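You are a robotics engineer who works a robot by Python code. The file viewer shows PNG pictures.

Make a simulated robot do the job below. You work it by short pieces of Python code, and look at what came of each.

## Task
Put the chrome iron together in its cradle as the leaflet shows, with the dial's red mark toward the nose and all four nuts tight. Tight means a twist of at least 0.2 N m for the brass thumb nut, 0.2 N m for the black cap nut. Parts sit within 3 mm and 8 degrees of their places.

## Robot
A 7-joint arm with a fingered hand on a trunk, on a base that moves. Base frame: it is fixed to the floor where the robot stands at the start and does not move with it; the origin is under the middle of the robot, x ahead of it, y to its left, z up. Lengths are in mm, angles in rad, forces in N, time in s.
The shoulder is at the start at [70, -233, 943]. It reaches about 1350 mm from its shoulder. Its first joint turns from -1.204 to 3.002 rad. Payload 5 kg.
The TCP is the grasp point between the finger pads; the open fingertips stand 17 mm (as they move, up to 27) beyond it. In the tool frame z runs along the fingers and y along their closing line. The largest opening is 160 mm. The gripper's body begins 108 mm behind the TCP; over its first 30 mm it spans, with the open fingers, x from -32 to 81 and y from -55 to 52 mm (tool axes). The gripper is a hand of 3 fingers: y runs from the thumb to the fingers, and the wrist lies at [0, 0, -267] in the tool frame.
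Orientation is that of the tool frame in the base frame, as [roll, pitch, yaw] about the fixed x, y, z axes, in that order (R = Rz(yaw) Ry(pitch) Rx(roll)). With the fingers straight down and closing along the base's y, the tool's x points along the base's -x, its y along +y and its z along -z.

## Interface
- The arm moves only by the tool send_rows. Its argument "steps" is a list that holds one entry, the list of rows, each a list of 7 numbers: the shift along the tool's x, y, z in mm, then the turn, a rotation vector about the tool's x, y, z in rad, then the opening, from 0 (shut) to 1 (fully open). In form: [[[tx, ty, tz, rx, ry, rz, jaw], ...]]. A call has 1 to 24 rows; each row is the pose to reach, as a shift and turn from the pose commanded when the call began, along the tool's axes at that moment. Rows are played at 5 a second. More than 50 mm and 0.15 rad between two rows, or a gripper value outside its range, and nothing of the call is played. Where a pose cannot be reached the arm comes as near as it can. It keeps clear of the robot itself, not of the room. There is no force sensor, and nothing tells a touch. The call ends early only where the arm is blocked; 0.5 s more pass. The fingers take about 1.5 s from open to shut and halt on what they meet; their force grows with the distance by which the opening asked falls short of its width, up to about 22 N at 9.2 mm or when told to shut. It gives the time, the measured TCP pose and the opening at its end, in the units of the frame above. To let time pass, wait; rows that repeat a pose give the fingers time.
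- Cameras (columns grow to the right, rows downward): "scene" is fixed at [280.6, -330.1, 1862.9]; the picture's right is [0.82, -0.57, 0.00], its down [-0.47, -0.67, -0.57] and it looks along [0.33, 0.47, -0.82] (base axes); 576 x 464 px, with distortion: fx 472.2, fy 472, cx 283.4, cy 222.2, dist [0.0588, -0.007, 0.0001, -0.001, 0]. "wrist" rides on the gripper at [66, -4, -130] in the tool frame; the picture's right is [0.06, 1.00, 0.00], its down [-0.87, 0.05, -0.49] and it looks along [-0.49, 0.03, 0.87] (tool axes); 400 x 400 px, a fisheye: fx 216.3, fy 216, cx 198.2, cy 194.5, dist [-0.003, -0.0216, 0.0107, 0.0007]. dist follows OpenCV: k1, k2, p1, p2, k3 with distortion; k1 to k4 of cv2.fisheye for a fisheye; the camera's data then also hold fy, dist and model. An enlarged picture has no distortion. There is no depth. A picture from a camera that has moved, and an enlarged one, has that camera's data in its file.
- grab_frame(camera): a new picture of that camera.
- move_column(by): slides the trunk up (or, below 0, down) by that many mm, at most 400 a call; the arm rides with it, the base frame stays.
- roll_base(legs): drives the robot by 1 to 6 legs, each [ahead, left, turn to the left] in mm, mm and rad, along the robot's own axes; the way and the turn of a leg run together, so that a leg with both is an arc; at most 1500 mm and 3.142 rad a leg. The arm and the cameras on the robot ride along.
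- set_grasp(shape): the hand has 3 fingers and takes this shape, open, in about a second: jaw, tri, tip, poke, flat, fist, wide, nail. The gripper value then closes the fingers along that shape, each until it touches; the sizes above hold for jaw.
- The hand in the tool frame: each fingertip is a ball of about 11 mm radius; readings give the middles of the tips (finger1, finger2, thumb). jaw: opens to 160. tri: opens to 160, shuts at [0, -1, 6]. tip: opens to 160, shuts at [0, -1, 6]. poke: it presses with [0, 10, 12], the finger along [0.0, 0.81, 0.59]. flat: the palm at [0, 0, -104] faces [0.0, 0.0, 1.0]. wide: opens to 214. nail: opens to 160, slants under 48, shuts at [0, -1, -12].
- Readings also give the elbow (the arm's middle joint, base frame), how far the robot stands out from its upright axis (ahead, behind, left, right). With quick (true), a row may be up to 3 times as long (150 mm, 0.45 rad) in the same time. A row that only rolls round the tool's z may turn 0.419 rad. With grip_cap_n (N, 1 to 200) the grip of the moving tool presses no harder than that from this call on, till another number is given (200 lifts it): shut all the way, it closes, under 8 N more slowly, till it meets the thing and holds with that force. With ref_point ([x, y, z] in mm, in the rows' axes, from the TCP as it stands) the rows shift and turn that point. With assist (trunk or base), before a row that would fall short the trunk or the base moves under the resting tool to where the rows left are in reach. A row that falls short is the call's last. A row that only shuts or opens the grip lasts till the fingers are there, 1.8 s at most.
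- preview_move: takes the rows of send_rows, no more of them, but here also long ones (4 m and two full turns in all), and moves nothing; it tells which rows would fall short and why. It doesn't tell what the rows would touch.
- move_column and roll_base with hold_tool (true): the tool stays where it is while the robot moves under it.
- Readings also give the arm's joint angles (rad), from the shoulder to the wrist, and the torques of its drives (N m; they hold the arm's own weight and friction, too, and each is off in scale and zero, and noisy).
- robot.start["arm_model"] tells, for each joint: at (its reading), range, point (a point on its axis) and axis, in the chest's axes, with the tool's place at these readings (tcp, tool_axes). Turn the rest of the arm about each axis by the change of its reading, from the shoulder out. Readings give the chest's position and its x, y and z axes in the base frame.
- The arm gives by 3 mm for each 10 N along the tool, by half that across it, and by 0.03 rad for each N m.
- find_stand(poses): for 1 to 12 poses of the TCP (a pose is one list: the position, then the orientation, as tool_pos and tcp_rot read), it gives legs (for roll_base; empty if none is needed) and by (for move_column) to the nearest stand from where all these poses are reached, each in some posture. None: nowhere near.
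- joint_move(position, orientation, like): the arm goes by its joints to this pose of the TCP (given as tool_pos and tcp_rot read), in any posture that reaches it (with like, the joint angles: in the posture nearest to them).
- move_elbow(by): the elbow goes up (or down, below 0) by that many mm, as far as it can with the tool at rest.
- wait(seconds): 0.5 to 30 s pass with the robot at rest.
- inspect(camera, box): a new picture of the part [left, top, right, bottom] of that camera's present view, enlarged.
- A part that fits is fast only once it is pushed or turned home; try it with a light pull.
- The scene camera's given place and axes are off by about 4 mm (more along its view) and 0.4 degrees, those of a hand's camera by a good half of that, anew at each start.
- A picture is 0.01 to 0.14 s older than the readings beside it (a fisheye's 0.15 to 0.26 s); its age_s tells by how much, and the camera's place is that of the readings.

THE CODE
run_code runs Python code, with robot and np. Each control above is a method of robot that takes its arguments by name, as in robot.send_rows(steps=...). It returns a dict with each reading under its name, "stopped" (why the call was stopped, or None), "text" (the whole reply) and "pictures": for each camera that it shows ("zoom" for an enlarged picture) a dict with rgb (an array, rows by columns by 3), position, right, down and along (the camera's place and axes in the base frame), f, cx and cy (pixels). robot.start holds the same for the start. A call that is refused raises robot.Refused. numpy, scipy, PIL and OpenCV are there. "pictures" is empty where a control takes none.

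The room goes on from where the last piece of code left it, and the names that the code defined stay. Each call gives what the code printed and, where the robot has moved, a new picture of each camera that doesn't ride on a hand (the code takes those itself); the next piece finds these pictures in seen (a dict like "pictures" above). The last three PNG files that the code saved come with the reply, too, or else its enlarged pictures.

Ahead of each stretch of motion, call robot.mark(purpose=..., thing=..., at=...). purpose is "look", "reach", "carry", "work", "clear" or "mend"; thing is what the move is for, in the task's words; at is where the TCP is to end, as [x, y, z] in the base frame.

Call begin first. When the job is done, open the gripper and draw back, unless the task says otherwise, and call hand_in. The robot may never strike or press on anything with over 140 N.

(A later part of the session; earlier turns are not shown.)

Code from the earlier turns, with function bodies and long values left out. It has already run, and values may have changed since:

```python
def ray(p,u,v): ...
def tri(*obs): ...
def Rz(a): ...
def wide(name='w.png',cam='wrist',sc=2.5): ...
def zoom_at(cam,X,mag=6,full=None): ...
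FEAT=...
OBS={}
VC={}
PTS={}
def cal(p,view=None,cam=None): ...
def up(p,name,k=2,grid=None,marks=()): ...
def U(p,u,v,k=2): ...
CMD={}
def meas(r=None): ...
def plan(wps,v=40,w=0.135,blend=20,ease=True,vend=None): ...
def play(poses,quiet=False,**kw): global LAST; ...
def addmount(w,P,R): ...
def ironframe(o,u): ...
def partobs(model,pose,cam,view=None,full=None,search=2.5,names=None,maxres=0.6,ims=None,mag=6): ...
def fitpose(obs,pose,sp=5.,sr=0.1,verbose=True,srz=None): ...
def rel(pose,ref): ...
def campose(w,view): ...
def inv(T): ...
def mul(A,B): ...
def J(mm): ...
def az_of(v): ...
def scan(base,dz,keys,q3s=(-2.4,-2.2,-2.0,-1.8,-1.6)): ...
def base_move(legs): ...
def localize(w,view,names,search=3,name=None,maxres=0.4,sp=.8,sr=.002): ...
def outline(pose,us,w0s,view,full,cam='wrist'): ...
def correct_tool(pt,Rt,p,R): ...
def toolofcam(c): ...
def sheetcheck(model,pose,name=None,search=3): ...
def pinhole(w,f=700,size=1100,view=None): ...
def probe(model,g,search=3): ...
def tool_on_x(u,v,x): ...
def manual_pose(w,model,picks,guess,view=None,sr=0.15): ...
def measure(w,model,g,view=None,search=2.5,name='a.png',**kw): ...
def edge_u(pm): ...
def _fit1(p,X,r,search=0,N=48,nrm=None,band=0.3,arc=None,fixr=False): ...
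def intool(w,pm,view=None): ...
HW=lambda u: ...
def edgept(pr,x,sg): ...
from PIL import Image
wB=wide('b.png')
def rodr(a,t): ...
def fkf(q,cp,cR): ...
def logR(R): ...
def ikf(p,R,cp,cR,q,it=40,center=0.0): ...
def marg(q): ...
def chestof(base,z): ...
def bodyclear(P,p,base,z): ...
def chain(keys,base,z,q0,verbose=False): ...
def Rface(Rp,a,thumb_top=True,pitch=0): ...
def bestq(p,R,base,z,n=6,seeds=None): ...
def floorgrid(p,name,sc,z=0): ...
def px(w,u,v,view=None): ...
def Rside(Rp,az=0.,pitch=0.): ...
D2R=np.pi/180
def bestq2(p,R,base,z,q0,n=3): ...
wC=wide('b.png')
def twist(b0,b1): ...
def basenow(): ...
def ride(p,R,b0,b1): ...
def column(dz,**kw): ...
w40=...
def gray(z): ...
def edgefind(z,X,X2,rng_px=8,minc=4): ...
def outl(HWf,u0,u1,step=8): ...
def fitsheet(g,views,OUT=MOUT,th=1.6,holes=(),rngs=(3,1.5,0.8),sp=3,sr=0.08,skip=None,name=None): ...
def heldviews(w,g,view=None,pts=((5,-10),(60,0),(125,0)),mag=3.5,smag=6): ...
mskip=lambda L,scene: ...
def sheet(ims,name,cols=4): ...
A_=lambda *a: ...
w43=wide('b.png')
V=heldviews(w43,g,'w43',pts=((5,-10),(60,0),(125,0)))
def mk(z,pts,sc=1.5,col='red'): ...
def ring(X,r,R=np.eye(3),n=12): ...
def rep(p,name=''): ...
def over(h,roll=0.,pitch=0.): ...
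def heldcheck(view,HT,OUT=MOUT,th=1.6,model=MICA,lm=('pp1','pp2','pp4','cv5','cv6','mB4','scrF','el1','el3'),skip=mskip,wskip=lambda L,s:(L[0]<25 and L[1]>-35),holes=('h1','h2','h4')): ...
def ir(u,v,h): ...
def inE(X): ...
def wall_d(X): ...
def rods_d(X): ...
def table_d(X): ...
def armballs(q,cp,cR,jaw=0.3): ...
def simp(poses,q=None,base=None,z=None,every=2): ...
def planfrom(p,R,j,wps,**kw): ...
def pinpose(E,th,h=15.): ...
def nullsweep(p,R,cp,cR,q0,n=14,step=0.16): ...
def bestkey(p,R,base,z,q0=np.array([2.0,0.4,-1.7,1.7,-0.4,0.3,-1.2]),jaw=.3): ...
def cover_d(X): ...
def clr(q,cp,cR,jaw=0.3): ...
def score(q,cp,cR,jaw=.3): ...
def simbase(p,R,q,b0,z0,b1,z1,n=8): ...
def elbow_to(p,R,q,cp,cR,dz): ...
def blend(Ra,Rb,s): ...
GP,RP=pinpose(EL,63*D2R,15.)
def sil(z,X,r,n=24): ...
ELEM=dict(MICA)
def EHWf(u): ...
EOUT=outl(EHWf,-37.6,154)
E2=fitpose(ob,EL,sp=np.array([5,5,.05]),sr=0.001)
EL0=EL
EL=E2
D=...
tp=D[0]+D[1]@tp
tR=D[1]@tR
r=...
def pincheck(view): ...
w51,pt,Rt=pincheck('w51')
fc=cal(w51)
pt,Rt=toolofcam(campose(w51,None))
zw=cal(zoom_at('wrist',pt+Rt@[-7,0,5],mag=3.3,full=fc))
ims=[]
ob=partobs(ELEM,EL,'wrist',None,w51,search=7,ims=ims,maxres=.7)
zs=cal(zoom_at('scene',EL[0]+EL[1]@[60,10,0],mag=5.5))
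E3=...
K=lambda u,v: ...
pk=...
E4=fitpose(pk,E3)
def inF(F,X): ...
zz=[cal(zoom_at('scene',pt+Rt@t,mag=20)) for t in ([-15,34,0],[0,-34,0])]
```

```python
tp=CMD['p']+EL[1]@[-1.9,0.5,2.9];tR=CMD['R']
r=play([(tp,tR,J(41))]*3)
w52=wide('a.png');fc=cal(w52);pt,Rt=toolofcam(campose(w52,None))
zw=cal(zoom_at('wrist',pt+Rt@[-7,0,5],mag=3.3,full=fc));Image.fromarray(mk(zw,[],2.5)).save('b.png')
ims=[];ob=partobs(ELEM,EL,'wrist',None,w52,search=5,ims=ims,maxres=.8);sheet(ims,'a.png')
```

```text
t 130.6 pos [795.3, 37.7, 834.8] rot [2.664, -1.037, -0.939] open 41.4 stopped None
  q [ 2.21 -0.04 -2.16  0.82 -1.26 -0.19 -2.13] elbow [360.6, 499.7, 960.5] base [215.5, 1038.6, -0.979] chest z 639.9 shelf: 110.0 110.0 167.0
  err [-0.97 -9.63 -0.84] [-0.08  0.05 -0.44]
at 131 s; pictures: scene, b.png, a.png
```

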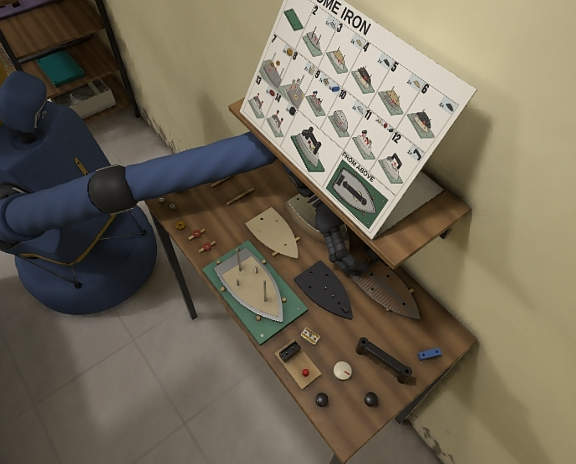

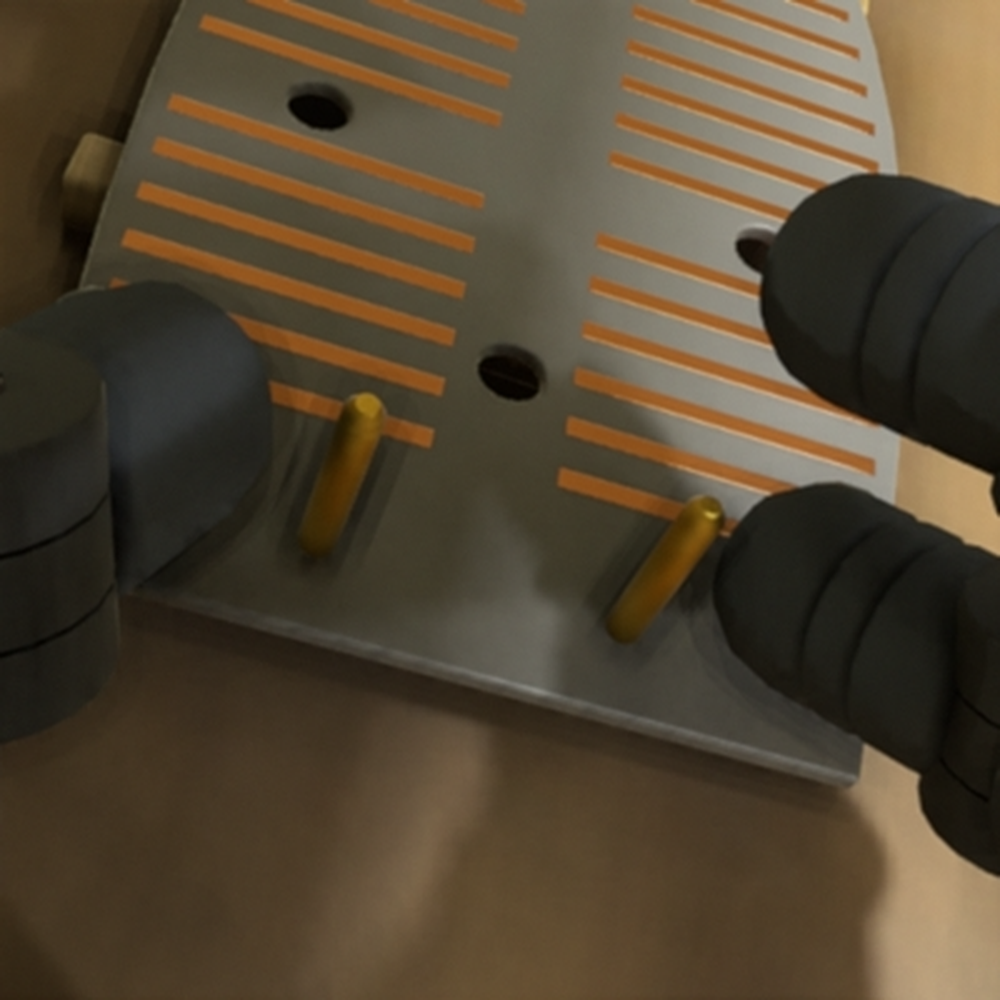

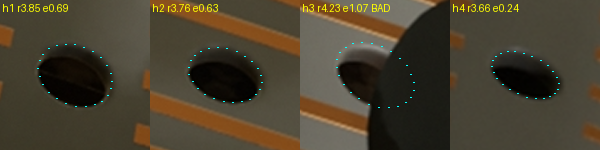

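```python
pk=[('pf',A_(-27.9,16,23),zw,K(367,403)),('pn',A_(-27.9,-16,23),zw,K(711,507)),('hc',A_(-37.6,-42.3,0),zw,K(859,779)),('h1',A_(0,0,0),zw,K(511,370)),('h2',A_(30,28,0),zw,K(322,104))]+[o for o in ob if o[0]=='h4']
E4=fitpose(pk,EL);print(rel(E4,EL))
print([inF(E4,pt+Rt@t) for t in ([15,31,6],[-15,31,6],[0,-32.5,5])],'contact',[inF(E4,pt+Rt@t) for t in ([-15,27.4,6.3],[0,-28,5.6])])
zs=cal(zoom_at('scene',EL[0]+EL[1]@[-30,-10,12],mag=11));D=mul(EL,inv(E4))
TIPS=[D[0]+D[1]@(pt+Rt@t) for t in ([15,31,6],[-15,31,6],[0,-32.5,5])]
Image.fromarray(mk(zs,sil(zs,TIPS[0],10.2)+sil(zs,TIPS[1],10.2)+sil(zs,TIPS[2],11.7)+[EL[0]+EL[1]@[-27.9,16,h] for h in (0,23)],2)).save('c.png')
```

```text
fit n 6 res [0.5 0.4 0.2 0.7 1.5 0.5] sd [0.07 0.26 0.29] [0.11 0.19 0.07]
(array([-0.44,  1.19,  0.38]), array([ 0.28,  0.22, -0.12]))
[array([-14.9, -22.7,  41.7]), array([-27.9, -30.6,  15.9]), array([-29. ,  34.6,  14.1])] contact [array([-28. , -27.1,  14.9]), array([-28. ,  30.3,  14.9])]
at 131 s; pictures: c.png
```

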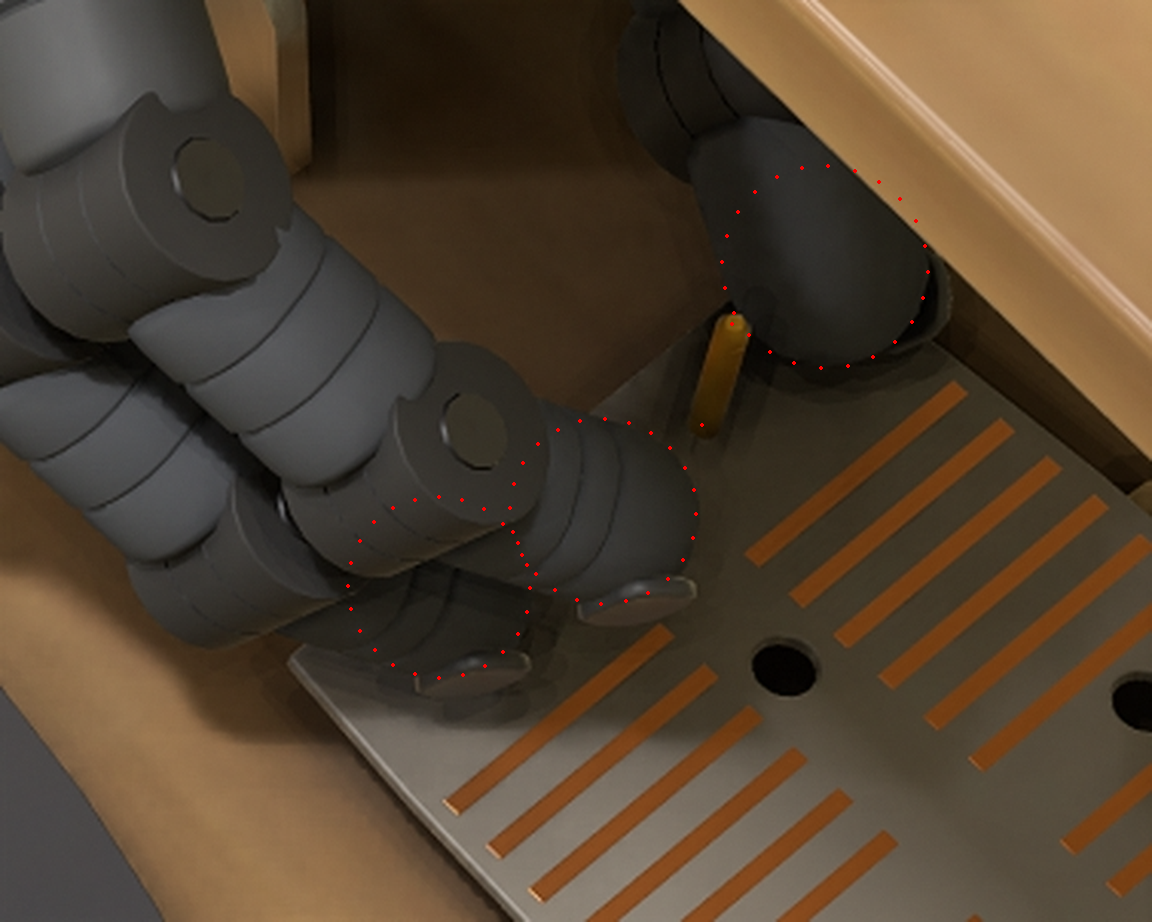

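```python
r=play([(tp,tR,0)]);print(r['fingertips'],r['joint torques'])
robot.mark(purpose='carry',thing='heating element',at=(tp+[2,82,32]).round().tolist())
r=play([(tp+[0,0,3],tR,0),(tp+[0,0,7],tR,0),(tp+[0,0,12],tR,0),(tp+[0,0,12],tR,0)]);print(r['fingertips'],r['joint torques'])
w53=wide('a.png');fc=cal(w53);pt,Rt=toolofcam(campose(w53,None))
zw=cal(zoom_at('wrist',pt+Rt@[-7,0,5],mag=3.3,full=fc));Image.fromarray(mk(zw,[],2.5)).save('b.png')
```

```text
t 131.7 pos [795.1, 37.7, 835.0] rot [2.663, -1.037, -0.939] open 28.3 stopped None
  q [ 2.21 -0.04 -2.16  0.82 -1.26 -0.19 -2.13] elbow [360.6, 499.7, 960.5] base [215.5, 1038.6, -0.979] chest z 639.9 shelf: 110.0 110.0 167.0
  err [-1.17 -9.63 -0.64] [-0.1   0.07 -0.49]
[[15.1, 17.6, 6.5], [-15.2, 25.9, 6.9], [0.2, -29.7, 5.1]] [58.95, 7.78, 9.2, -13.37, 1.12, -1.5, -0.14]
t 133.0 pos [794.6, 39.4, 846.2] rot [2.663, -1.037, -0.939] open 13.2 stopped None
  q [ 2.22 -0.04 -2.16  0.81 -1.26 -0.18 -2.15] elbow [364.3, 503.0, 966.5] base [215.5, 1038.6, -0.979] chest z 640.0 shelf: 99.0 99.0 155.0
  err [-1.67 -7.93 -1.44] [-0.1   0.07 -0.49]
[[15.4, -1.2, 1.0], [-14.7, 4.6, 0.0], [0.3, -12.1, 0.2]] [59.75, 8.25, 8.75, -13.17, 1.04, -1.47, -0.11]
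at 133 s; pictures: scene, a.png, b.png
```

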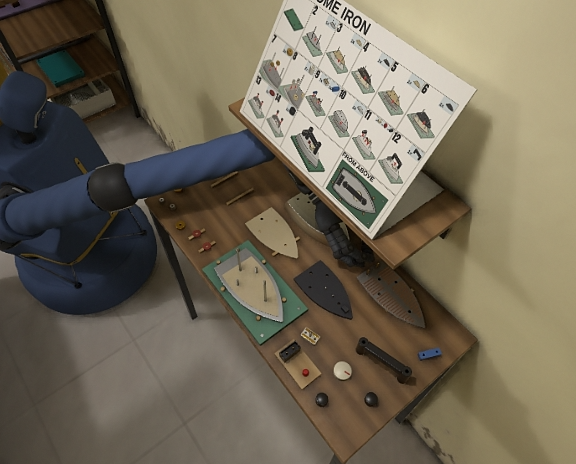

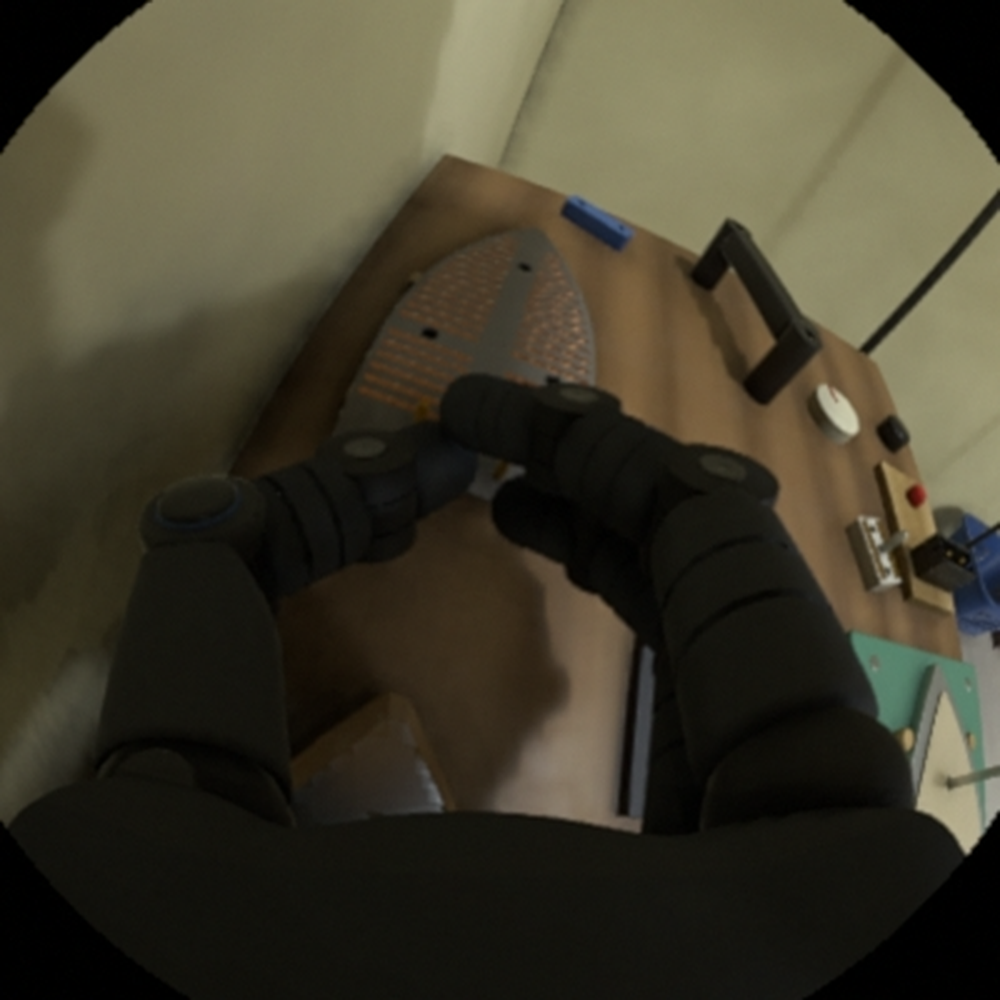

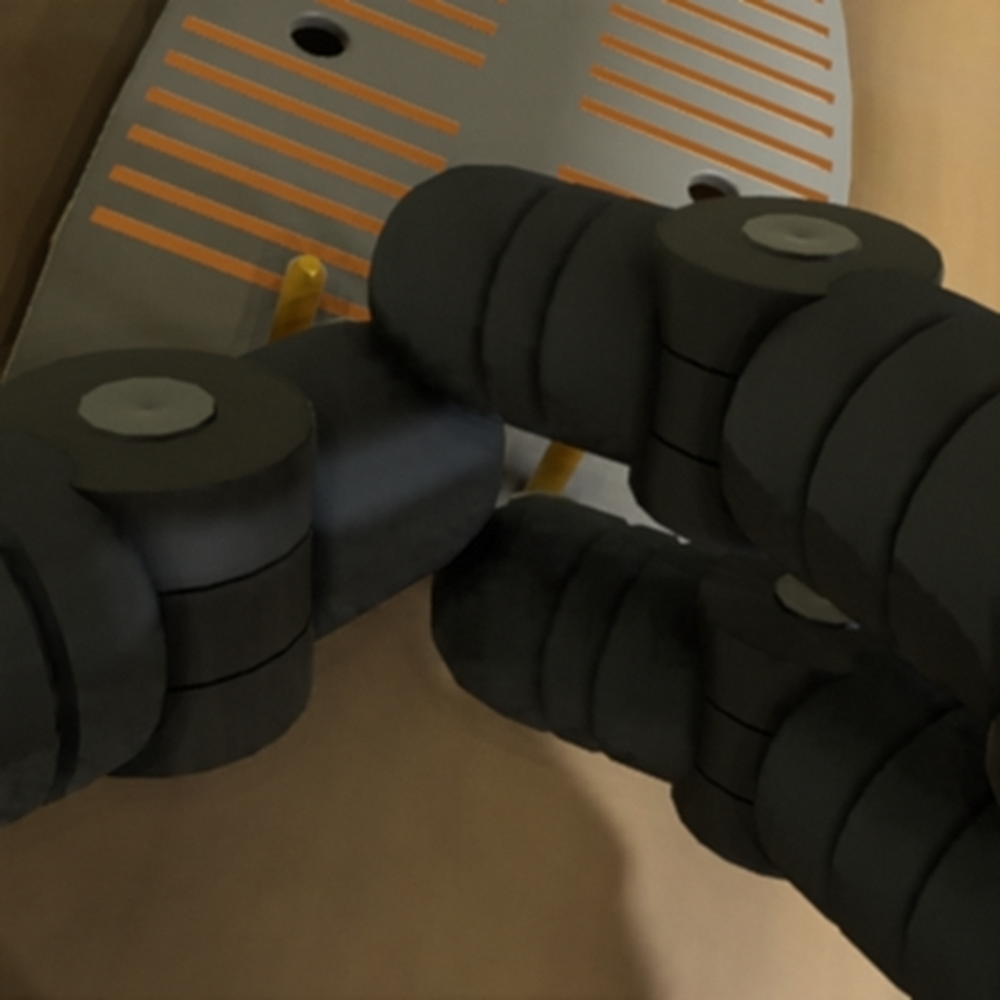

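```python
zs=cal(zoom_at('scene',EL[0]+EL[1]@[85,10,0],mag=5));up(zs,'c.png')
g=(EL[0]+EL[1]@[27,3,0],EL[1]@rodr([0,0,1],-2*D2R))
ims=[];ob=partobs(ELEM,g,'scene',search=9,ims=ims);sheet(ims,'a.png')
E3=fitpose(ob,g,sp=np.array([15,15,.05]),sr=0.001,srz=.2);print(rel(E3,EL))
E3=fitsheet(E3,[zs],EOUT,2.0,rngs=(2,1),skip=lambda L,s:L[0]<-20,sp=np.array([3,3,.05]),sr=np.array([.001,.001,.03]),holes=ob,name='b.png');print(rel(E3,EL),E3[0])
```

```text
fit n 4 res [1.2 0.7 0.6 0.9] sd [0.08 0.07 0.05] [0.06 0.06 0.09]
(array([21.68,  4.85, -0.  ]), array([-0.  , -0.  , -5.06]))
edges 43 inl 39 holes [-0.8 -0.3  1.1  1.5 -0.9  0.8  0.5  2.1] sd [0.05 0.08 0.05] [0.06 0.06 0.07]
(array([21.77,  4.8 ,  0.01]), array([ 0.02,  0.01, -5.12])) [800.64 -11.06 810.1 ]
at 133 s; pictures: c.png, a.png, b.png
```

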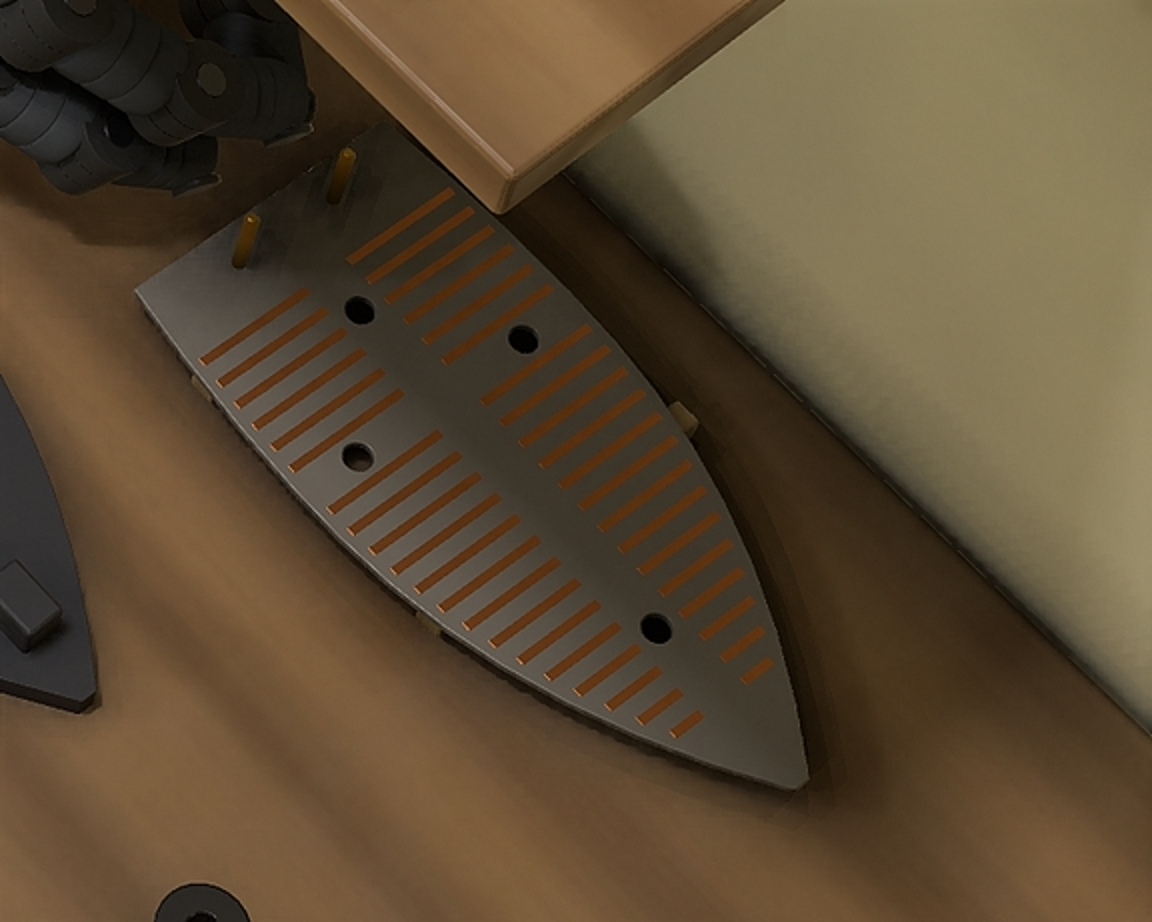

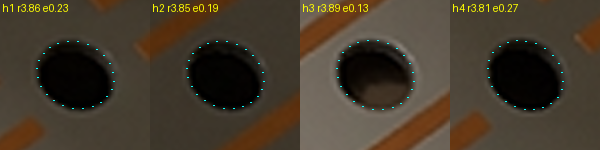

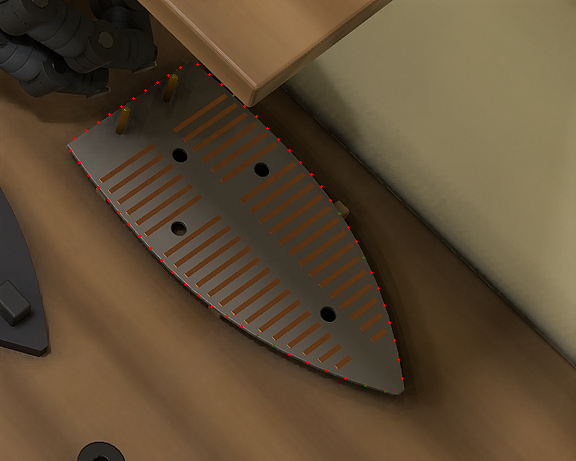

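```python
def tool_ray(w,u,v):
    c=cal(w);o,d=ray(c,(u+.5)/2.5-.5,(v+.5)/2.5-.5);pt,Rt=toolofcam(campose(w,None));return Rt.T@(o-pt),Rt.T@d
def onx(w,u,v,x):
    o,d=tool_ray(w,u,v);return (o+d*(x-o[0])/d[0]).round(1)
# triangulate the hub once, with the fixed camera (hand shut, sheet A over the rods)
print(tri(U(V[0],42,306),px(w43,228,497,'w43')))
T43=toolofcam(campose(w43,'w43'));X=tri(U(V[0],42,306),px(w43,228,497,'w43'))[0];print('PIP hub',inF(T43,X))
X=tri(U(V[0],191,338),px(w43,390,443,'w43'))[0];print('DIP hub',inF(T43,X))
for nm,w,a,b,c,d in (('0',w43,(228,497),(168,520),(390,443),(608,398)),('41',w52,(160,505),(103,528),(312,440),(685,406)),('50',w40,(148,510),(94,535),(295,440),(697,412)),('87',wB,(116,516),(62,540),(245,445),(748,420)),('160',wC,(131,515),(78,538),(192,438),(822,430))):
    print(nm,'thumb PIP hub',onx(w,*a,15),'outer',onx(w,*b,13),'DIP hub',onx(w,*c,13),'f1 DIP',onx(w,*d,26.5))
```

```text
(array([452.42, 191.42, 992.7 ]), [0.57, 0.57])
PIP hub [ 13.5 -51.3 -47.2]
DIP hub [ 12.4 -23.7 -17.4]
0 thumb PIP hub [ 15.  -50.2 -48.5] outer [ 13.  -61.2 -55.2] DIP hub [ 13.  -23.4 -17. ] f1 DIP [ 26.5  26.2 -14.1]
41 thumb PIP hub [ 15.  -63.7 -53.3] outer [ 13.  -74.9 -60.2] DIP hub [ 13.  -42.4 -17.4] f1 DIP [ 26.5  45.3 -14.5]
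50 thumb PIP hub [ 15.  -65.4 -55.4] outer [ 13.  -75.5 -62.7] DIP hub [ 13.  -46.7 -17.8] f1 DIP [ 26.5  47.2 -17.8]
87 thumb PIP hub [ 15.  -71.7 -58.5] outer [ 13.  -82.5 -65.8] DIP hub [ 13.  -58.4 -21.7] f1 DIP [ 26.5  60.3 -19.4]
160 thumb PIP hub [ 15.  -68.3 -57.6] outer [ 13.  -78.8 -64.4] DIP hub [ 13.  -75.2 -19. ] f1 DIP [ 26.5  82.8 -19.8]
at 133 s; pictures: none, as the robot has not moved
```

```python
robot.mark(purpose='mend',thing='heating element',at=[789,18,834])
EL=E3;pt,Rt=toolofcam(campose(w53,None));pt=pt+[-1.2,0.4,-0.4]
Rn=Rz(4.3*D2R)@Rt;th_=EL[0]+EL[1]@[-28.5,16+16.4,15.6];Tn=th_-Rn@[0,-41,5]
print(Tn,'PIP to wall',wall_d(Tn+Rn@[0,-67,-55])-17)
tp,tR=correct_tool(pt,Rt,Tn,Rn)
vn=Rz(8*D2R)@[1,0,0]
r=play([(CMD['p']+[-2,0,0],CMD['R'],J(30)),(CMD['p']+[-2,-2,0],tR,J(58)),(CMD['p']+[-2,-4,0],tR,J(58))]+planfrom(CMD['p']+[-2,-4,0],tR,J(58),[(tp,tR,J(58),9)]),quiet=True)
print(r['fingertips'],meas()[0])
tp2=tp-8.5*vn+[0,1,0];tR2=Rz(-2*D2R)@tR
r=play(plan([(tp2,tR2,J(42),3)])+[(tp2+1.5*vn,tR2,J(42))]*2);print(r['fingertips'])
w54=wide('a.png');fc=cal(w54);pt,Rt=toolofcam(campose(w54,None))
zw=cal(zoom_at('wrist',pt+Rt@[-7,0,5],mag=3.3,full=fc));Image.fromarray(mk(zw,[],2.5)).save('b.png')
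```

```text
[793.72  10.95 837.53] PIP to wall [7.47]
[[15.2, 38.9, 5.8], [-14.8, 38.9, 6.0], [0.4, -41.1, 3.9]] [794.6  11.  840.6]
t 136.7 pos [786.8, 9.6, 838.3] rot [2.67, -1.035, -0.907] open 42.2 stopped None
  q [ 2.2  -0.01 -2.16  0.81 -1.2  -0.18 -2.2 ] elbow [351.5, 487.3, 958.6] base [215.5, 1038.6, -0.979] chest z 640.0 shelf: 107.0 107.0 163.0
  err [-3.36 -7.04 -1.53] [ 0.12 -0.02 -0.61]
[[15.3, 31.9, 5.7], [-14.9, 32.1, 6.6], [-0.6, -32.2, 4.7]]
at 137 s; pictures: scene, a.png, b.png
```

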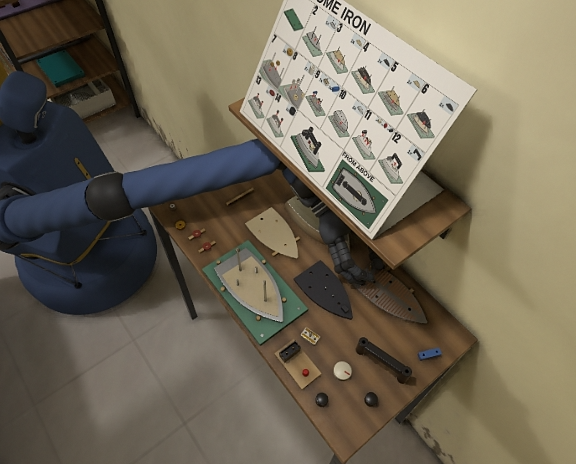

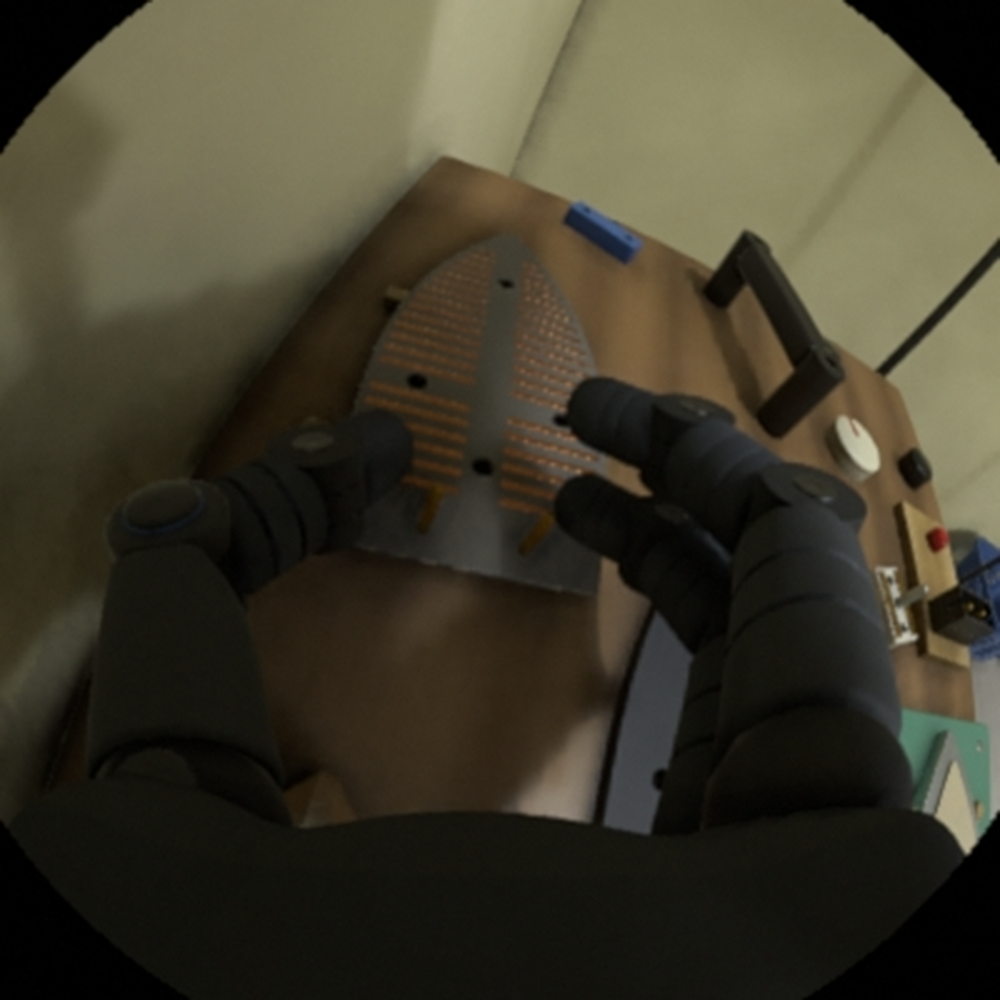

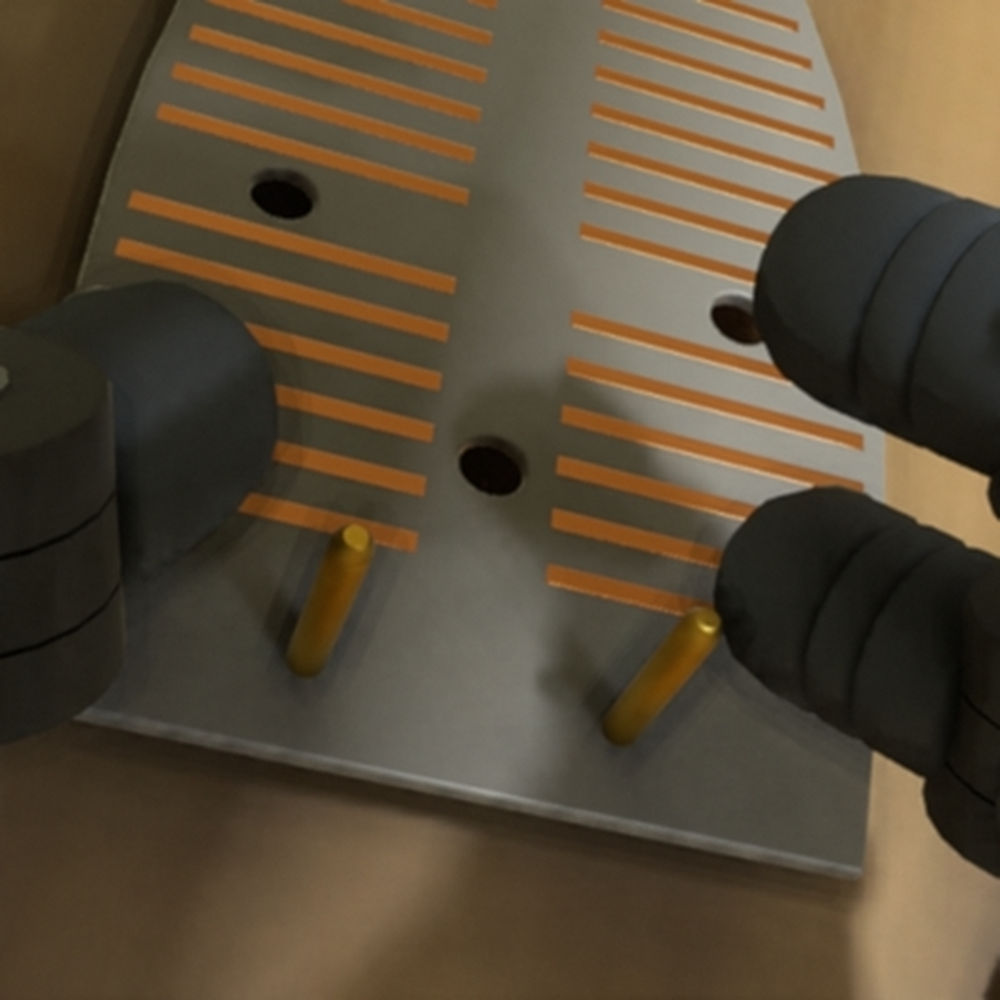

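```python
def elpose(w,zw,pf,pn,hc,h1,h2,guess):
    pk=[('pf',A_(-27.9,16,23),zw,K(*pf)),('pn',A_(-27.9,-16,23),zw,K(*pn)),('hc',A_(-37.6,-42.3,0),zw,K(*hc)),('h1',A_(0,0,0),zw,K(*h1)),('h2',A_(30,28,0),zw,K(*h2))]
    g=fitpose(pk,guess,sp=20,sr=.02,srz=.3,verbose=False)
    E=fitpose(pk+partobs(ELEM,g,'wrist',None,w,search=3,maxres=.8,names=['h4']),g)
    pt,Rt=toolofcam(campose(w,None));print('contact',[inF(E,pt+Rt@t) for t in ([-15,27.4,6.3],[0,-28,5.6])],'rot',np.degrees(logR(E[1])));return E
E4=elpose(w54,zw,(355,537),(704,621),(863,871),(492,465),(285,194),EL)
ob=partobs(ELEM,E4,'scene',search=4);EL=fitpose(ob,ironframe([*E4[0][:2],810.1],np.r_[E4[1][:2,0],0]),sp=np.array([5,5,.05]),sr=0.001);print(EL[0],np.degrees(az_of(EL[1][:,0]))+90)
G_,R_=pinpose(E4,63*D2R,15.);print(G_-pt,np.degrees(logR(R_@Rt.T)),'wall',wall_d(G_+R_@[0,-64,-54])-17)
tp,tR=correct_tool(pt,Rt,G_,R_)
r=play(plan([(tp,tR,J(42),5)])+[(tp,tR,J(42))]*2)
w55=wide('a.png');fc=cal(w55);pt,Rt=toolofcam(campose(w55,None))
zw=cal(zoom_at('wrist',pt+Rt@[-7,0,5],mag=3.3,full=fc));Image.fromarray(mk(zw,[],2.5)).save('b.png')
```

```text
fit n 6 res [0.8 0.8 0.7 0.8 0.8 0.4] sd [0.07 0.23 0.29] [0.11 0.19 0.07]
contact [array([-19.2, -25.7,  18.8]), array([-16.2,  31.7,  19.1])] rot [  0.11  -0.03 -79.04]
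fit n 4 res [0.8 0.5 0.2 1.5] sd [0.07 0.07 0.05] [0.06 0.06 0.09]
[785.56  -8.75 810.09] 11.025597740099059
[-4.06  9.24 -4.1 ] [-0.09  0.35  2.69] wall [21.53]
t 138.0 pos [785.2, 19.1, 835.8] rot [2.655, -1.036, -0.852] open 42.4 stopped None
  q [ 2.23  0.04 -2.15  0.9  -1.18 -0.2  -2.19] elbow [330.1, 475.3, 969.8] base [215.5, 1038.6, -0.977] chest z 639.9 shelf: 109.0 109.0 166.0
  err [-0.9  -6.78  0.07] [-0.12 -0.07 -0.88]
at 138 s; pictures: scene, a.png, b.png
```

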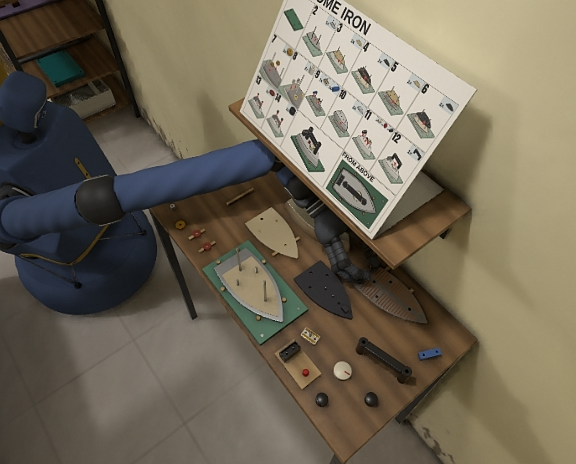

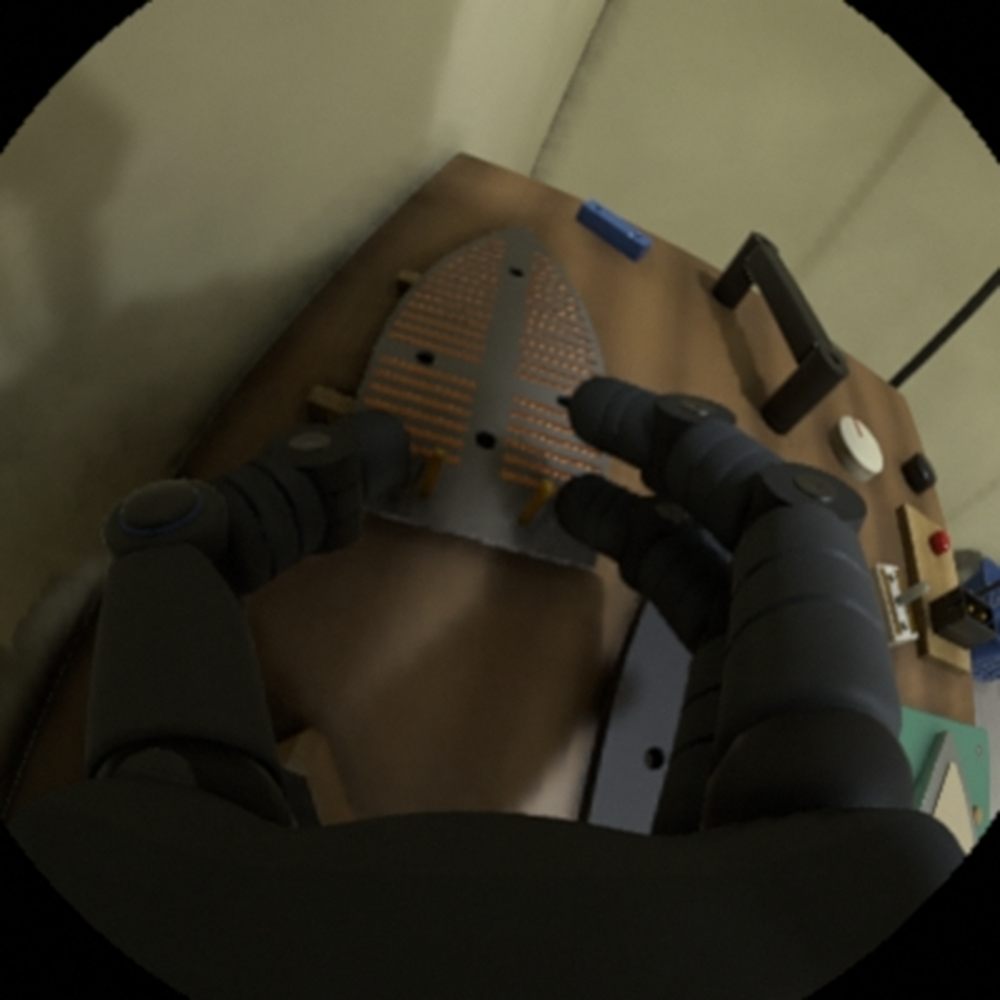

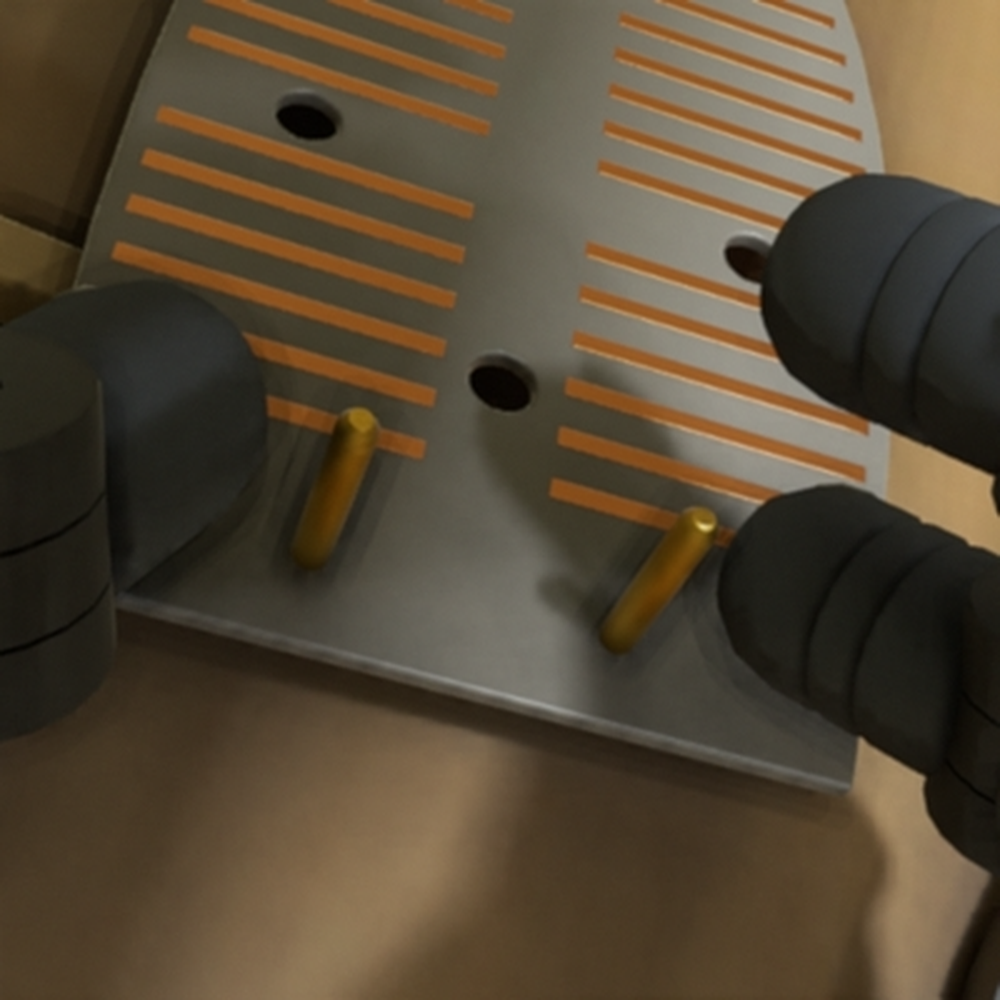

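```python
E4=elpose(w55,zw,(358,418),(702,519),(850,788),(503,381),(310,113),EL)
c1,c2=[inF(E4,pt+Rt@t) for t in ([-15,27.4,6.3],[0,-28,5.6])]
d=E4[1]@[-27.9-(c1[0]+c2[0])/2,0.75-(c1[1]+c2[1])/2,15-(c1[2]+c2[2])/2];print(d)
tp=CMD['p']+d;tR=CMD['R']
r=play([(tp,tR,J(38)),(tp,tR,J(33)),(tp,tR,J(28)),(tp,tR,J(28)),(tp,tR,J(28))]);print(r['fingertips'],r['joint torques'])
w56=wide('a.png');fc=cal(w56);pt,Rt=toolofcam(campose(w56,None))
zw=cal(zoom_at('wrist',pt+Rt@[-7,0,5],mag=3.3,full=fc));Image.fromarray(mk(zw,[],2.5)).save('b.png')
```

```text
fit n 6 res [0.9 0.1 0.5 0.8 1.6 0.9] sd [0.06 0.26 0.29] [0.11 0.19 0.07]
contact [array([-27.3, -27.5,  16. ]), array([-26.8,  29.9,  15.7])] rot [  0.49  -0.03 -79.02]
[-0.6   0.75 -0.85]
t 139.9 pos [784.4, 20.4, 834.8] rot [2.655, -1.036, -0.852] open 30.3 stopped None
  q [ 2.23  0.04 -2.15  0.91 -1.18 -0.2  -2.18] elbow [329.1, 476.8, 966.4] base [215.5, 1038.6, -0.979] chest z 639.9 shelf: 110.0 110.0 167.0
  err [-1.1  -6.23 -0.08] [-0.12 -0.07 -0.88]
[[15.4, 20.9, 5.1], [-15.4, 28.2, 6.2], [-0.2, -24.6, 4.2]] [59.48, 5.94, 10.39, -13.0, 1.19, -1.48, -0.17]
at 140 s; pictures: scene, a.png, b.png
```

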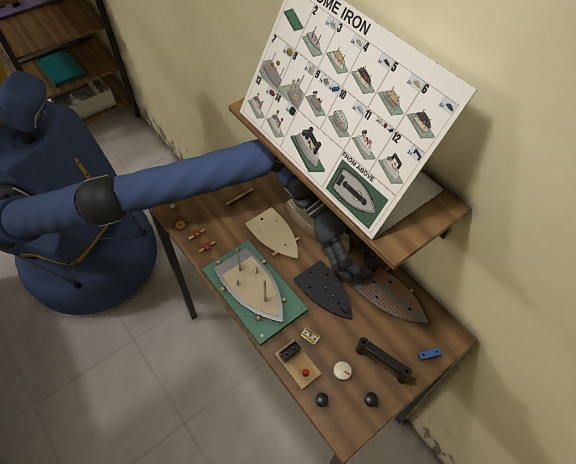

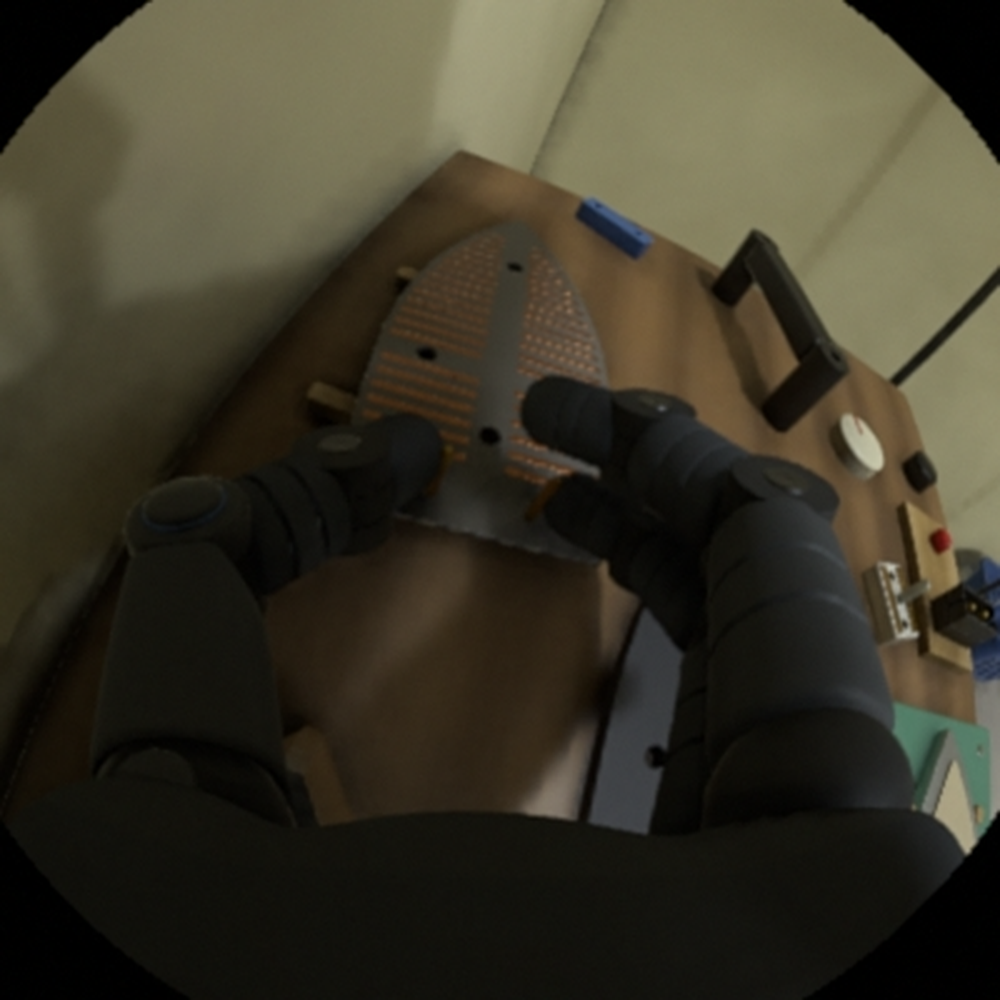

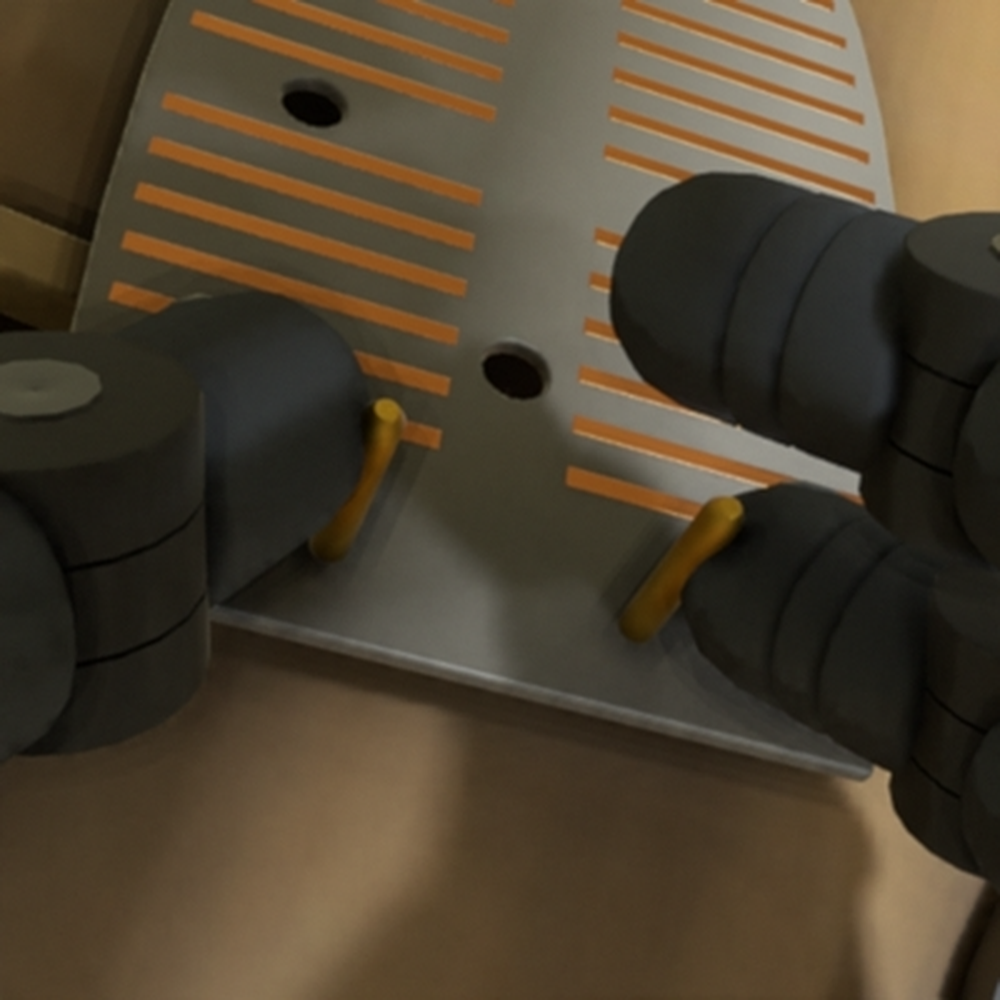

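```python
robot.mark(purpose='carry',thing='heating element',at=(tp+[8,100,32]).round().tolist())
r=play([(tp+[0,0,3],tR,J(28)),(tp+[0,0,7],tR,J(28)),(tp+[0,0,7],tR,J(28))]);print(r['fingertips'],r['joint torques'])
w57=wide('a.png');fc=cal(w57);pt,Rt=toolofcam(campose(w57,None))
zw=cal(zoom_at('wrist',pt+Rt@[-7,0,5],mag=3.3,full=fc));Image.fromarray(mk(zw,[],2.5)).save('b.png')
```

```text
t 141.0 pos [783.6, 21.0, 841.2] rot [2.655, -1.036, -0.854] open 28.6 stopped None
  q [ 2.23  0.04 -2.15  0.9  -1.19 -0.2  -2.19] elbow [325.7, 479.8, 971.2] base [215.5, 1038.6, -0.979] chest z 640.0 shelf: 103.0 103.0 160.0
  err [-1.9  -5.63 -0.68] [-0.12 -0.07 -1.  ]
[[15.0, 23.3, 6.0], [-14.8, 27.3, 6.6], [-0.3, -24.6, 5.2]] [60.26, 5.75, 10.89, -13.09, 1.19, -1.48, -0.13]
at 141 s; pictures: scene, a.png, b.png
```

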